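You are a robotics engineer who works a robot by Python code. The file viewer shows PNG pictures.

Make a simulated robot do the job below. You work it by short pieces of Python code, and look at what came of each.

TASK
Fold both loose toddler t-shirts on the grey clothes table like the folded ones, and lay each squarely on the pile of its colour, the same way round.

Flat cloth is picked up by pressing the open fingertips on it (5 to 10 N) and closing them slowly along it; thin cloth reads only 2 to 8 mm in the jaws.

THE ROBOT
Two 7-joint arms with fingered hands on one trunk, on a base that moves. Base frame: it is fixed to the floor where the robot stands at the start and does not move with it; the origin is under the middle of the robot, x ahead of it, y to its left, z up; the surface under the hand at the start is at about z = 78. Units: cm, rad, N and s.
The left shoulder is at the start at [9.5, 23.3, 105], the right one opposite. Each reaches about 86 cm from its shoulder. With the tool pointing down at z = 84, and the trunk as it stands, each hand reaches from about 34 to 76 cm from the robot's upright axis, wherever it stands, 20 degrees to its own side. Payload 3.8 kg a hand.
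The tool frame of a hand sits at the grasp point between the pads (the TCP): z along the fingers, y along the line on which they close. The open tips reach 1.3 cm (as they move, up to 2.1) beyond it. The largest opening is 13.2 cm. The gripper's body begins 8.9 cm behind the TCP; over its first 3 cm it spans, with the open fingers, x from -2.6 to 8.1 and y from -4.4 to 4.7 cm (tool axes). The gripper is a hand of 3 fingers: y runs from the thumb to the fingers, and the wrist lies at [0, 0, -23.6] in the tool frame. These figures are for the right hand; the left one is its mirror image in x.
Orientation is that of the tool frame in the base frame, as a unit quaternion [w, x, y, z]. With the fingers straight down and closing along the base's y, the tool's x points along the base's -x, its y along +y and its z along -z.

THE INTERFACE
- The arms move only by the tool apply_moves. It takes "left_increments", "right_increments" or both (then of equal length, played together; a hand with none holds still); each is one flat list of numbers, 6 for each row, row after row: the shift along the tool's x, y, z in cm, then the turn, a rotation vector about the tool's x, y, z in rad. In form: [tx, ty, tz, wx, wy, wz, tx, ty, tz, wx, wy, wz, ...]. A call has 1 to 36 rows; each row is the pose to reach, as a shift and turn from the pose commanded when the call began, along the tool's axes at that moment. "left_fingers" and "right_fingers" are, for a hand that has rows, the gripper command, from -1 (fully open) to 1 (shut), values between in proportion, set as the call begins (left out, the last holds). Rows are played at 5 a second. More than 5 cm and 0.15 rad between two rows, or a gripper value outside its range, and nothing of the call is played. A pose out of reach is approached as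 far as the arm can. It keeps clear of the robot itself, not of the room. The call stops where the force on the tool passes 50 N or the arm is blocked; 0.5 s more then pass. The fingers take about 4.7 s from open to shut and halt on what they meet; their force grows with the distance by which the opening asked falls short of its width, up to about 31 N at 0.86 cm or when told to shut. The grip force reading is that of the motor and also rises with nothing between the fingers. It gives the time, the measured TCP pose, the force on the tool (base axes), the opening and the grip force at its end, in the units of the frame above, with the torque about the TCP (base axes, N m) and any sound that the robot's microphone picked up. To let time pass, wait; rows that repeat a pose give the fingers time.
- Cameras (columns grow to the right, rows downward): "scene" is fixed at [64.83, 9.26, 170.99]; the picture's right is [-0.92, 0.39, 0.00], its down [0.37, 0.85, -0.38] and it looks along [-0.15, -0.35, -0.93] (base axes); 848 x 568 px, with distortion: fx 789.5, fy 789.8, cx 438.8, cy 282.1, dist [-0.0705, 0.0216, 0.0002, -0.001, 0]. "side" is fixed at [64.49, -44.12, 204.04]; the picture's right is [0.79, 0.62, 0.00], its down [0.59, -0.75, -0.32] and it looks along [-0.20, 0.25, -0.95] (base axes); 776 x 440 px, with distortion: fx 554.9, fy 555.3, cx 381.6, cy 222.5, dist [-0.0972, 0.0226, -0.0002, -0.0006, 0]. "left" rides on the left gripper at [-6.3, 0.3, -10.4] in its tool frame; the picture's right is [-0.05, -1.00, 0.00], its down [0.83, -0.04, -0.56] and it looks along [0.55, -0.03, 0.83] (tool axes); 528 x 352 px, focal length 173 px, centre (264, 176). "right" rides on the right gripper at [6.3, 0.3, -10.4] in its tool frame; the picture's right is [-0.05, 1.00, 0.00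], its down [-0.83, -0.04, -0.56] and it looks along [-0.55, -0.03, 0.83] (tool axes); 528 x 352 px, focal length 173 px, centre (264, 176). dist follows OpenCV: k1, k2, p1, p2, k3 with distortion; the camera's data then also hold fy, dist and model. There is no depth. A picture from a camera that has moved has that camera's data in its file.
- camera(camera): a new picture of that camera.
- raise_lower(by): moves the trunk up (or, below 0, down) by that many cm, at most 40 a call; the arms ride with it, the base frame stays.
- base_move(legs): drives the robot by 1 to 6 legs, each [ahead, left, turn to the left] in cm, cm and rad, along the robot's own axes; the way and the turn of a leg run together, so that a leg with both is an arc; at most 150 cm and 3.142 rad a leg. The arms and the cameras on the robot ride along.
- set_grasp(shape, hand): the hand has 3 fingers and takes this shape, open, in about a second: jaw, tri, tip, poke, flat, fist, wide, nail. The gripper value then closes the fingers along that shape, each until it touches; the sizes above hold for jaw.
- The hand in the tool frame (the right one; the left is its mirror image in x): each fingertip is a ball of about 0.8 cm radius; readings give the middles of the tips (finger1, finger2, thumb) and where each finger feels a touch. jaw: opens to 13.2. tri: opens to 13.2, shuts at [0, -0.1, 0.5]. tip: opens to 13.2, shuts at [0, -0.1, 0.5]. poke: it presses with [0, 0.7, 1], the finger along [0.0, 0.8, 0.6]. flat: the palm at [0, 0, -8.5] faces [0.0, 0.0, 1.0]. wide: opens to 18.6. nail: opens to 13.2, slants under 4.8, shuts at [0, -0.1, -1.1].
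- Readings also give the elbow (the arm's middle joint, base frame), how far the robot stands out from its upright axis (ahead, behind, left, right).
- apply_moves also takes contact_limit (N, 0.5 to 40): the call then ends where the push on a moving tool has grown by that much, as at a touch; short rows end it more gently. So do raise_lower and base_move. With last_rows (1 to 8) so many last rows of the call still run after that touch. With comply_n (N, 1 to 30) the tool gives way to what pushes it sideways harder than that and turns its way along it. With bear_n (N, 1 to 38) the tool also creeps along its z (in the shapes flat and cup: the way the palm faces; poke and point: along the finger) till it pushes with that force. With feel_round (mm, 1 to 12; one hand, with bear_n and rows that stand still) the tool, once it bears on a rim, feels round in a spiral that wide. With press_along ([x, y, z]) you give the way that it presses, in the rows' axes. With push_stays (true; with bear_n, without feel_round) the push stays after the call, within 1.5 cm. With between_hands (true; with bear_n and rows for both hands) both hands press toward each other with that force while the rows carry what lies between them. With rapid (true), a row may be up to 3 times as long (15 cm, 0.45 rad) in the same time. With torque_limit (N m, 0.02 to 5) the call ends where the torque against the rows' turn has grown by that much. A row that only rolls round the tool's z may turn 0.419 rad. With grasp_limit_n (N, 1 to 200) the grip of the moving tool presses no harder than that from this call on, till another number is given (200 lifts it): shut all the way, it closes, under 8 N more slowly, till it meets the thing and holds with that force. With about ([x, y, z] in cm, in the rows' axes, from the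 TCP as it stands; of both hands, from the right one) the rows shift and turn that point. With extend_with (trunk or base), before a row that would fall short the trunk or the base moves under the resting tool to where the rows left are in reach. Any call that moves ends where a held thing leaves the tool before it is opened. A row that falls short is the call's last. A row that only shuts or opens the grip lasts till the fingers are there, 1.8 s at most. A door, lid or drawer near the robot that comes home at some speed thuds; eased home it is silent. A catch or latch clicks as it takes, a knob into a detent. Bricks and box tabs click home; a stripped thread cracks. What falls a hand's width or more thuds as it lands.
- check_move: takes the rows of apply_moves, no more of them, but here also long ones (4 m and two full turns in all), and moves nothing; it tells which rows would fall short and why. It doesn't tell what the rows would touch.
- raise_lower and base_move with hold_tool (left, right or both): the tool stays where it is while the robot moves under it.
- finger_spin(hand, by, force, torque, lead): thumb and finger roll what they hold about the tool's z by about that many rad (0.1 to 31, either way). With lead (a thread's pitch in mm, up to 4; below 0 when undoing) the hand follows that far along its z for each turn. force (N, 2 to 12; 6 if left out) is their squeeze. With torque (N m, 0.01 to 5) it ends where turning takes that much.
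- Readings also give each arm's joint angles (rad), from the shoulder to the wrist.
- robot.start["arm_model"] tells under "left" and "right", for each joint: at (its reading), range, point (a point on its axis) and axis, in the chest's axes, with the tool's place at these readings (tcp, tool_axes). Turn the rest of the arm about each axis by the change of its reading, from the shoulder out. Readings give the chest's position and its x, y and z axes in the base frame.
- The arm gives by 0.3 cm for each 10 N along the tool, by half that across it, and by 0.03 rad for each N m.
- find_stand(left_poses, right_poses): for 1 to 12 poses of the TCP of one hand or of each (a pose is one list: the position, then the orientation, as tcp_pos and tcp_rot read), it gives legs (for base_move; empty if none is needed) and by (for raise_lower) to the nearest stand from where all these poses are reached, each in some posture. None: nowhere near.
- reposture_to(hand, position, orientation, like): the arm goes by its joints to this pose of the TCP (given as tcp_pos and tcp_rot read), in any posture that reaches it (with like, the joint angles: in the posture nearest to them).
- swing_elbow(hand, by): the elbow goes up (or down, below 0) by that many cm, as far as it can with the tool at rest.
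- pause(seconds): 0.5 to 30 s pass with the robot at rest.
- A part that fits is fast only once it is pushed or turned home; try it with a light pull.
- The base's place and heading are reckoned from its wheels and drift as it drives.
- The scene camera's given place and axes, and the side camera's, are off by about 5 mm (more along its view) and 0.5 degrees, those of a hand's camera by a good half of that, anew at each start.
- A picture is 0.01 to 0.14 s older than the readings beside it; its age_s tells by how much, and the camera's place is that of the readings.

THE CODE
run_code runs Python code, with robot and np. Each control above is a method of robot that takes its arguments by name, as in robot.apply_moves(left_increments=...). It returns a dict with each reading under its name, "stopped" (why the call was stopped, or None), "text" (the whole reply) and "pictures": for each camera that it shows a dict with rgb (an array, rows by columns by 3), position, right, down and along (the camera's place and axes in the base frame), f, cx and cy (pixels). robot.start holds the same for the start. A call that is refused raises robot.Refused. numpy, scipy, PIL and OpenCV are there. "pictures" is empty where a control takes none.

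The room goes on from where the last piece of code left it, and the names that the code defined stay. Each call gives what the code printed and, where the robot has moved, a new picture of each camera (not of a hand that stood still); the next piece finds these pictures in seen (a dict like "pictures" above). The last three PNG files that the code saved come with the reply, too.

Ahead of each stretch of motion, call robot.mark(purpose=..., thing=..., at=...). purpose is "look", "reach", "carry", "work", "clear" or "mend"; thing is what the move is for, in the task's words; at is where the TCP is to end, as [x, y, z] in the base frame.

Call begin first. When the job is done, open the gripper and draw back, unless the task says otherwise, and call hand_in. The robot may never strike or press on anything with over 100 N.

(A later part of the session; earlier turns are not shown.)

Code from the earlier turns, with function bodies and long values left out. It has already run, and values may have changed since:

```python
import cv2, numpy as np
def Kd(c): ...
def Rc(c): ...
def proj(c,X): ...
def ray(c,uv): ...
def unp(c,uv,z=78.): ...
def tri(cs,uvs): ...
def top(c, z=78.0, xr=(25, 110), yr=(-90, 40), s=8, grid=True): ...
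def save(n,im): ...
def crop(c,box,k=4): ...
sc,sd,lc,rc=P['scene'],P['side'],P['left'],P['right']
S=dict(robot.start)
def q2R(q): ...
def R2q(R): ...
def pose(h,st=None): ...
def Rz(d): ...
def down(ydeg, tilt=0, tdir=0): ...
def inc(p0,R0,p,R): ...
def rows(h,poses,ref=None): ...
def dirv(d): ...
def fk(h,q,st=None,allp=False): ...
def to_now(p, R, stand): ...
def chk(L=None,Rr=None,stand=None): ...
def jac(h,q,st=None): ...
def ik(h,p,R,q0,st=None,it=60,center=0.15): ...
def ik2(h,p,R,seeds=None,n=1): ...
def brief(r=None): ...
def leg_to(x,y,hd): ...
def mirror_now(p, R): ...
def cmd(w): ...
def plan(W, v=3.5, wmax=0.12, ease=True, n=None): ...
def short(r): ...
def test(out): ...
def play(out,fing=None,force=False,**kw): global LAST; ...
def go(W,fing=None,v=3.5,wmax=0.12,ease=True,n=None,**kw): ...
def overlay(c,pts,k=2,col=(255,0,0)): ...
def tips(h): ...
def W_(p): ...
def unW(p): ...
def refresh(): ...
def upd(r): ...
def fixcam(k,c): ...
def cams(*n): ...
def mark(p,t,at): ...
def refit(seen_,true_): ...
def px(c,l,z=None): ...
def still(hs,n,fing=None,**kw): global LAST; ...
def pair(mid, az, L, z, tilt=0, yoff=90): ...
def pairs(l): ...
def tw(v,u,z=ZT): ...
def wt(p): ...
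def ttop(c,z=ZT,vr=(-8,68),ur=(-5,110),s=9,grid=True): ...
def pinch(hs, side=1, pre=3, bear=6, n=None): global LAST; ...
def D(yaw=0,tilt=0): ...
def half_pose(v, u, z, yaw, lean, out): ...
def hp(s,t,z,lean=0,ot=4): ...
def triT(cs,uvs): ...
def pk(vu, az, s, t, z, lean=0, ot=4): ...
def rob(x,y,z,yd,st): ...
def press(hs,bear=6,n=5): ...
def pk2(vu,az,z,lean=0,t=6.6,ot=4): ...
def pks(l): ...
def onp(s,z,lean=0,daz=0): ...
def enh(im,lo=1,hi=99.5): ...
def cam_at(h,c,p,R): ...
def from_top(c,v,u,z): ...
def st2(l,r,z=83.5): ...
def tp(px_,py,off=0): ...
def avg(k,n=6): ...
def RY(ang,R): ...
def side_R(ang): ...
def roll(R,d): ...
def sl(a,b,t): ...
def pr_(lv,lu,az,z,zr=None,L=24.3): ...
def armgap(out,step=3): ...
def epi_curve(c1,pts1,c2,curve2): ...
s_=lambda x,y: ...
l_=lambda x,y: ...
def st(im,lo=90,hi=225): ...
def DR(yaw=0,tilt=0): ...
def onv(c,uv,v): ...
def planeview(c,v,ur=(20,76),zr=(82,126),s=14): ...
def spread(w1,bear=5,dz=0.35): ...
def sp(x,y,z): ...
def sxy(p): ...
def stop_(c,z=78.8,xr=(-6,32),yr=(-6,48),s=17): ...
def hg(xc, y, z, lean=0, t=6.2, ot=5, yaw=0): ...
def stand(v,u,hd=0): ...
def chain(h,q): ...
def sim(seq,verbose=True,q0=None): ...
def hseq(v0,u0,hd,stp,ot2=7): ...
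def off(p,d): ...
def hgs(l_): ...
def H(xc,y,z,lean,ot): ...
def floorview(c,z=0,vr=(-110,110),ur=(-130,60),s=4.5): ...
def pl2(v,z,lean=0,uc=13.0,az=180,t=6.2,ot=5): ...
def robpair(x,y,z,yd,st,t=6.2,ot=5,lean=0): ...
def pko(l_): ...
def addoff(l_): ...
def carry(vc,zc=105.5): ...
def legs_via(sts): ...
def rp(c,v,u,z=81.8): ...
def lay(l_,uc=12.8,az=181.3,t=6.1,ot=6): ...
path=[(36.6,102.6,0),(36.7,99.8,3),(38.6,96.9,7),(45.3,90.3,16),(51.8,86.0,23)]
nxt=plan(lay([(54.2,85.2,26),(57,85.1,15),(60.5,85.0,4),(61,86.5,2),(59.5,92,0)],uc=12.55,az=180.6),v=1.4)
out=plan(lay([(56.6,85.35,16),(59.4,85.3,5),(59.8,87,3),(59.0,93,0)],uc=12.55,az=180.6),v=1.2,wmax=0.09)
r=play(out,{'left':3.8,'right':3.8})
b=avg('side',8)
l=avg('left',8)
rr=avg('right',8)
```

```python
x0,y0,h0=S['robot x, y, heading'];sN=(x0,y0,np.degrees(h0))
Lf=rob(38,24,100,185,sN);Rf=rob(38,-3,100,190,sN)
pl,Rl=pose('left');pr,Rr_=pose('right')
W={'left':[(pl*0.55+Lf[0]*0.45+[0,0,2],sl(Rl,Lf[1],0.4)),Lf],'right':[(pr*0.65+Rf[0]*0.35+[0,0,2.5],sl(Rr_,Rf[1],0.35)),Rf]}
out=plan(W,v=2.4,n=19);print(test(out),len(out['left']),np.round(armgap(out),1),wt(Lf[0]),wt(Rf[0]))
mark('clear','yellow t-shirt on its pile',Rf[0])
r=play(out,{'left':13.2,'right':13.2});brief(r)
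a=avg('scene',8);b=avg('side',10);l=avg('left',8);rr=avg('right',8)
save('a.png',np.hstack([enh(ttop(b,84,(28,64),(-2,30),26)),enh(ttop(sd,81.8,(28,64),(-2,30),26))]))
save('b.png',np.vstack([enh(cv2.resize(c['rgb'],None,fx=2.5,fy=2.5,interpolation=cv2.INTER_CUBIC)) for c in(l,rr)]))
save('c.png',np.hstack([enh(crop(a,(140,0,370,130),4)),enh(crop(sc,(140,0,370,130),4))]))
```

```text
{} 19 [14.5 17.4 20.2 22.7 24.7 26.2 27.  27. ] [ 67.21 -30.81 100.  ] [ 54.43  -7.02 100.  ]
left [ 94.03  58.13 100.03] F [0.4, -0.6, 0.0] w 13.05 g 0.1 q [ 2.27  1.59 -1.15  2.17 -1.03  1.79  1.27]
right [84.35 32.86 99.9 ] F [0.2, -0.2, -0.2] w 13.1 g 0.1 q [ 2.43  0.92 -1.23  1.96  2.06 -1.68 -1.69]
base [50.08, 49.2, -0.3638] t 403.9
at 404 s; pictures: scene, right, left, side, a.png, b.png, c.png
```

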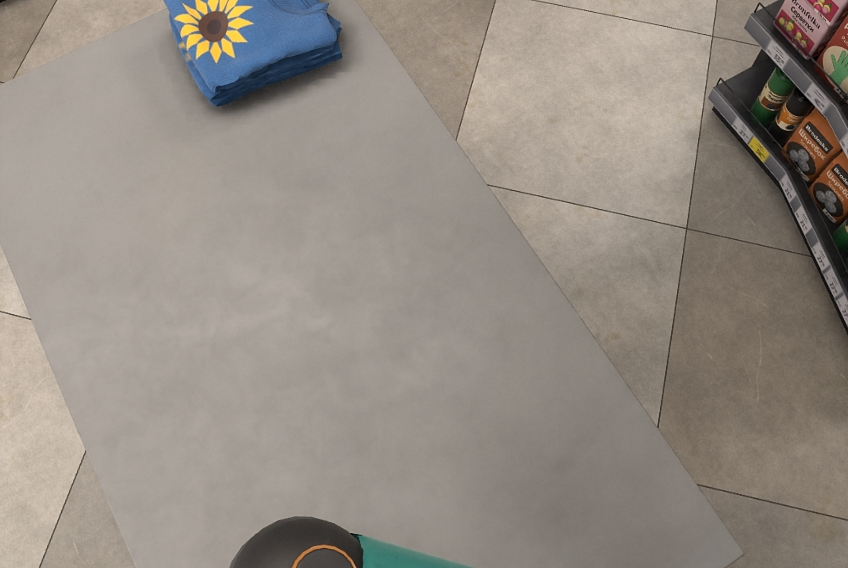

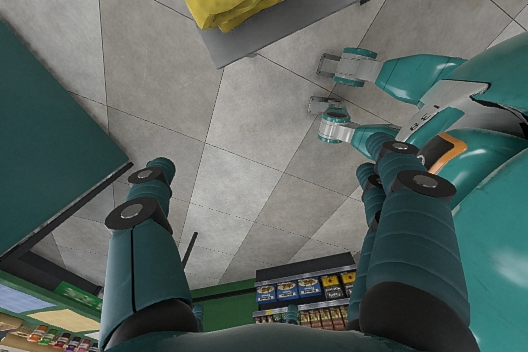

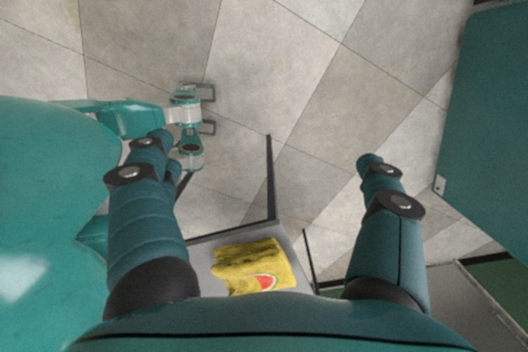

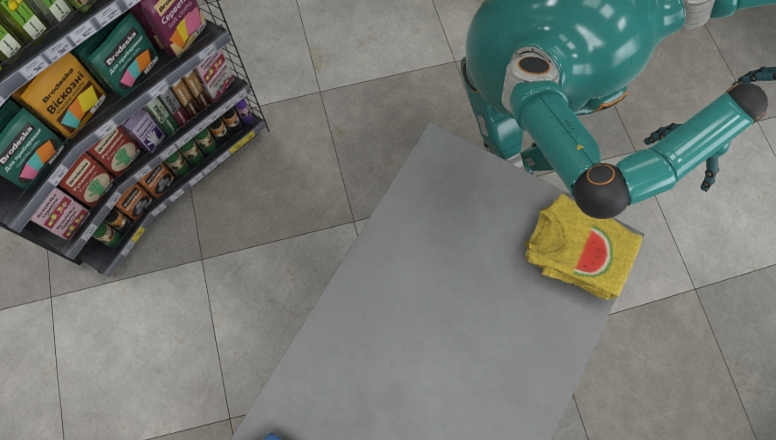

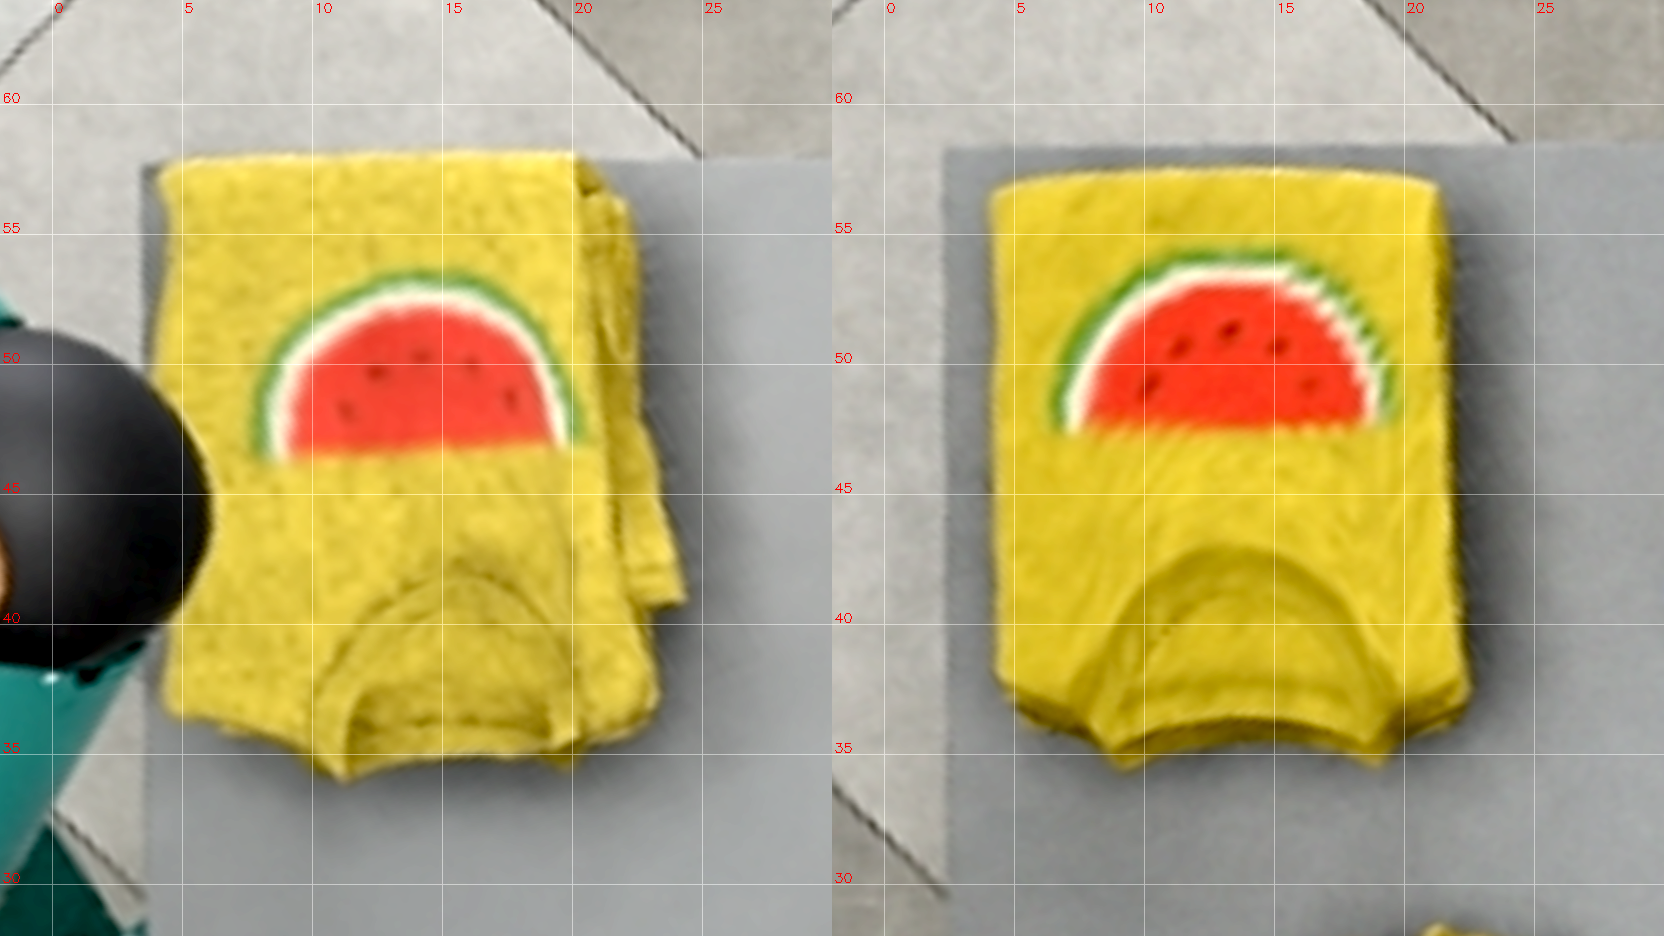

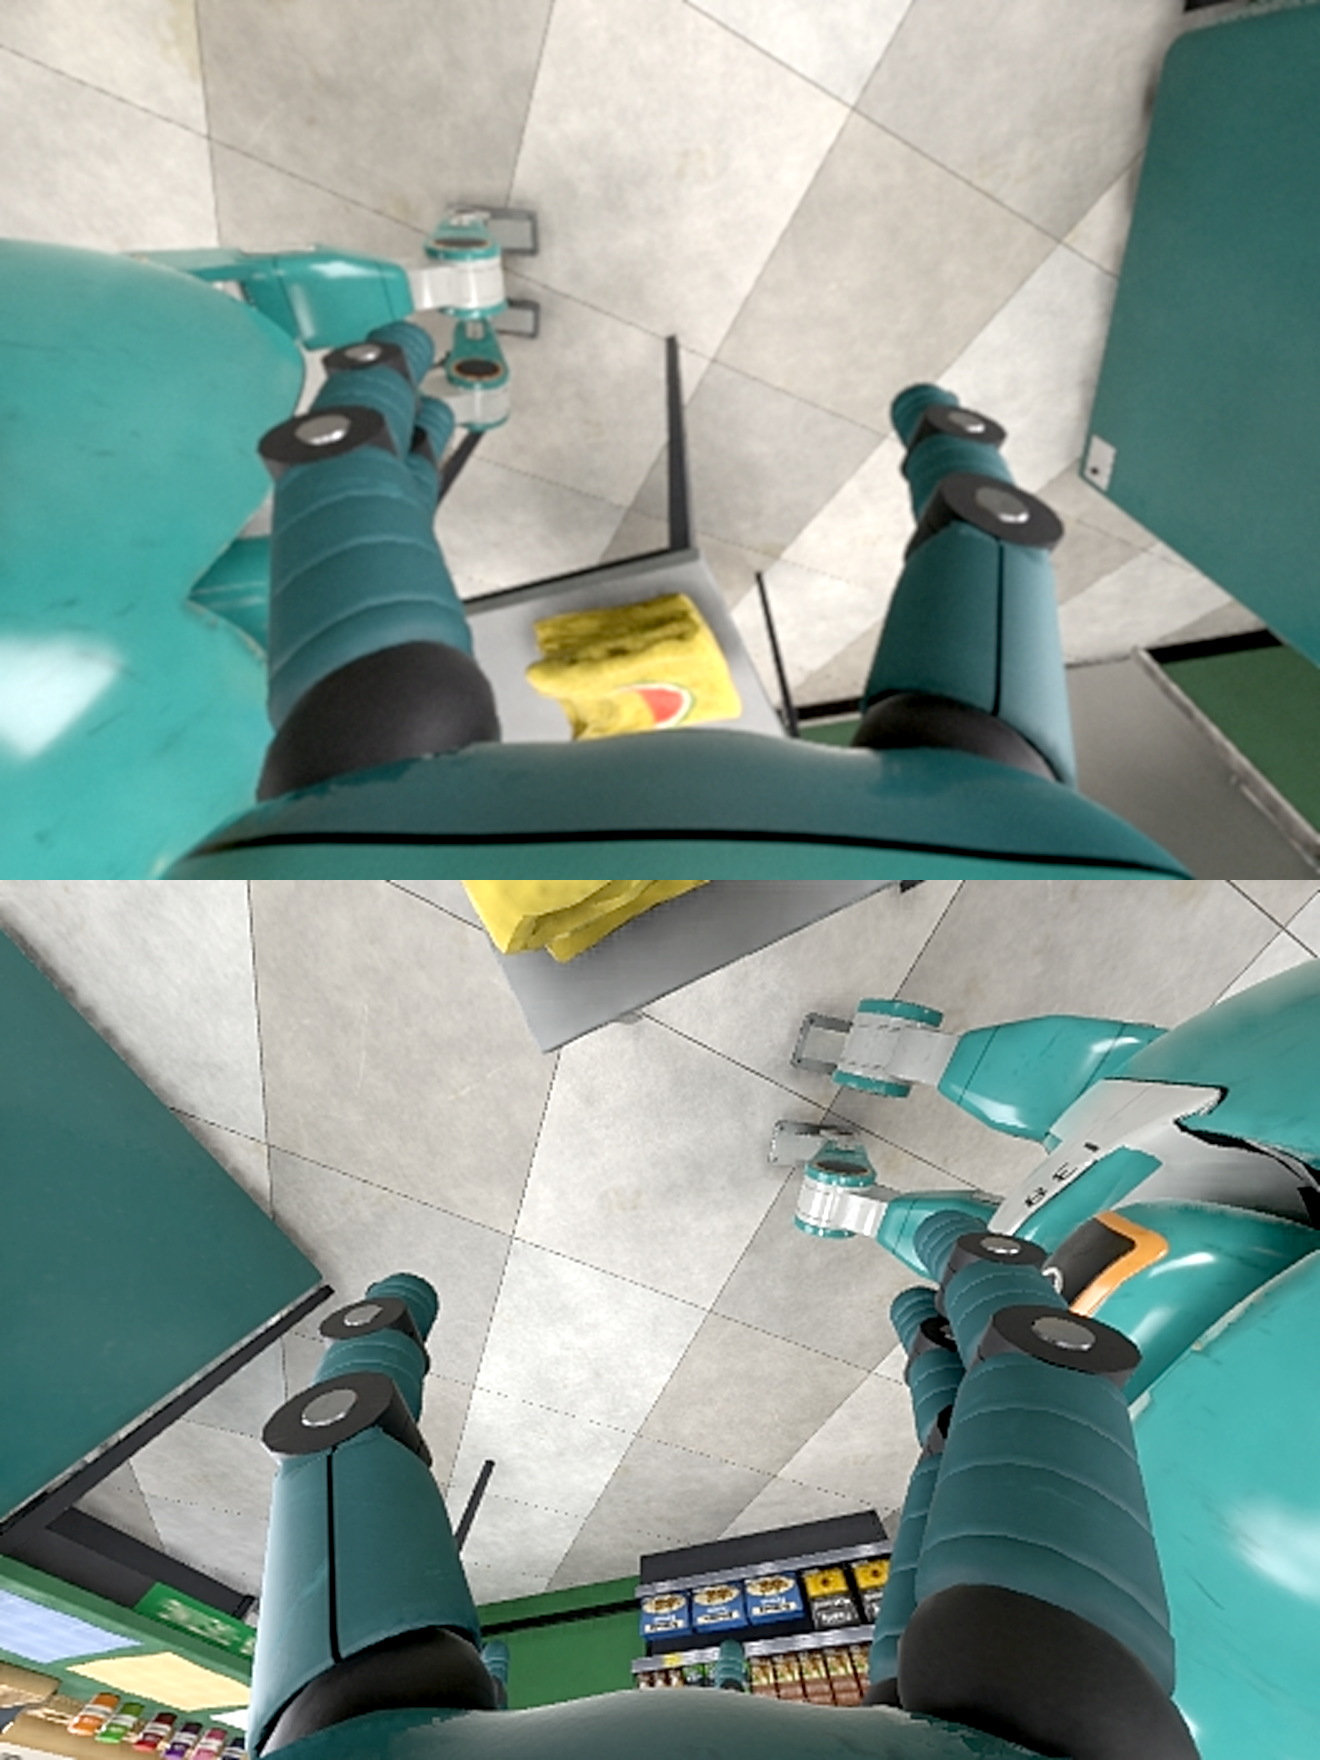

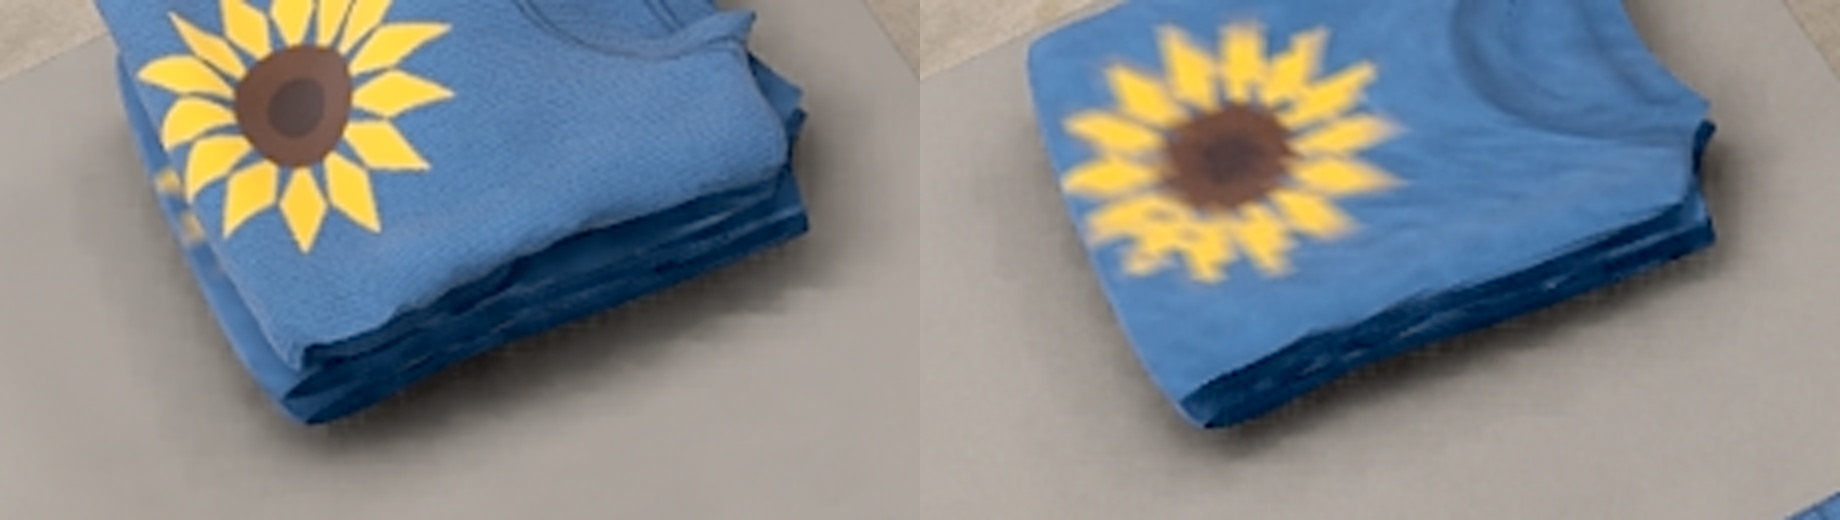

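```python
from PIL import Image
for c in ("scene","side"):
    r = robot.camera(camera=c)
    im = Image.fromarray(r["pictures"][c]["rgb"])
    im = im.resize((int(im.width*1.5), int(im.height*1.5)), Image.LANCZOS)
    im.save(f"final_{c}.png")
print(r["text"][:1500])
```

```text
taken
at 404 s; pictures: final_scene.png, final_side.png
```

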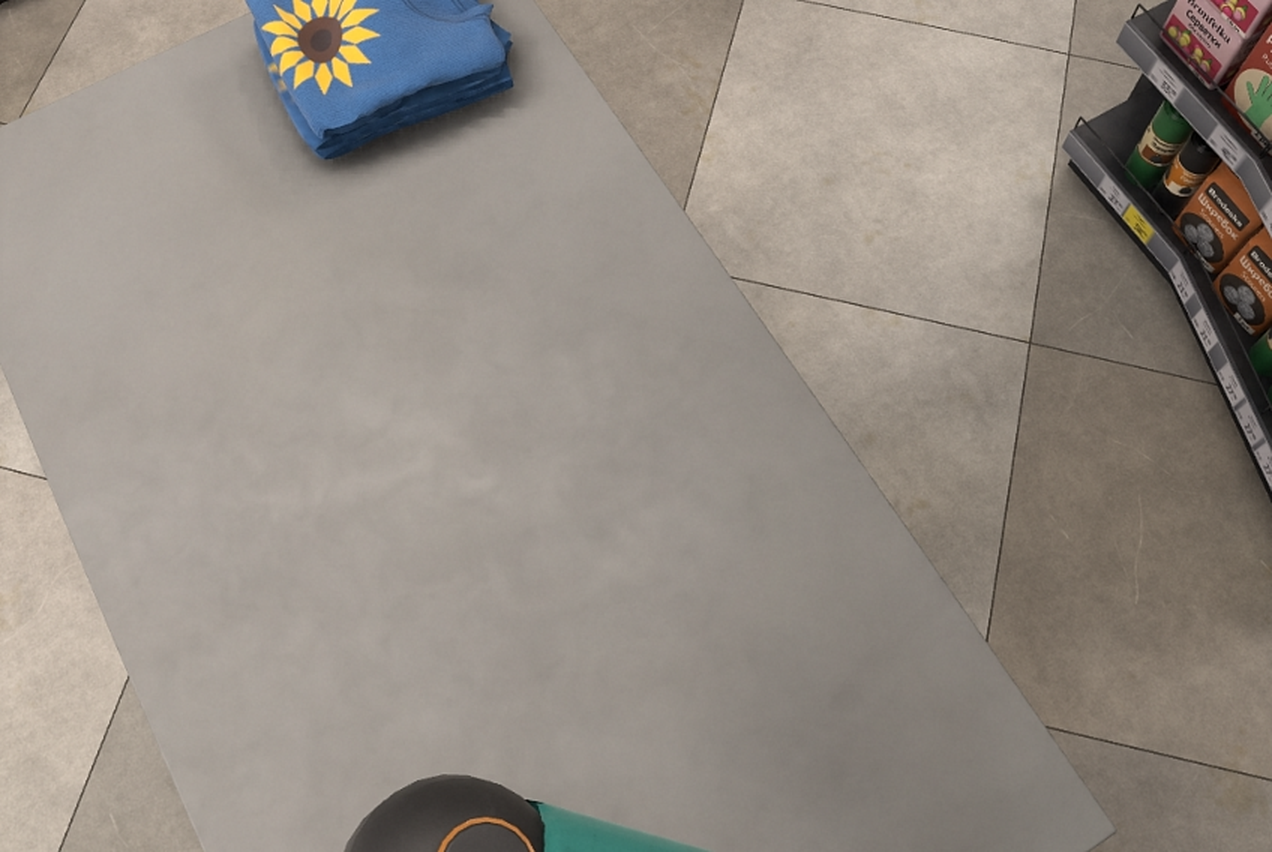

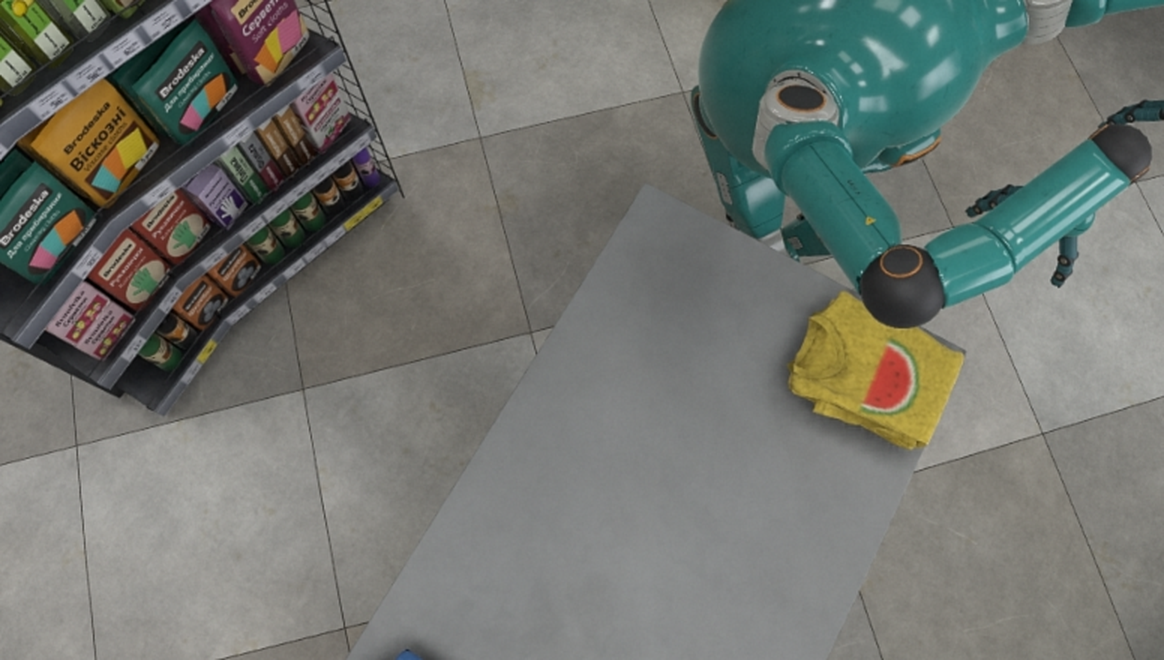

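Request:
hand_in()

```text
Handed in.
```

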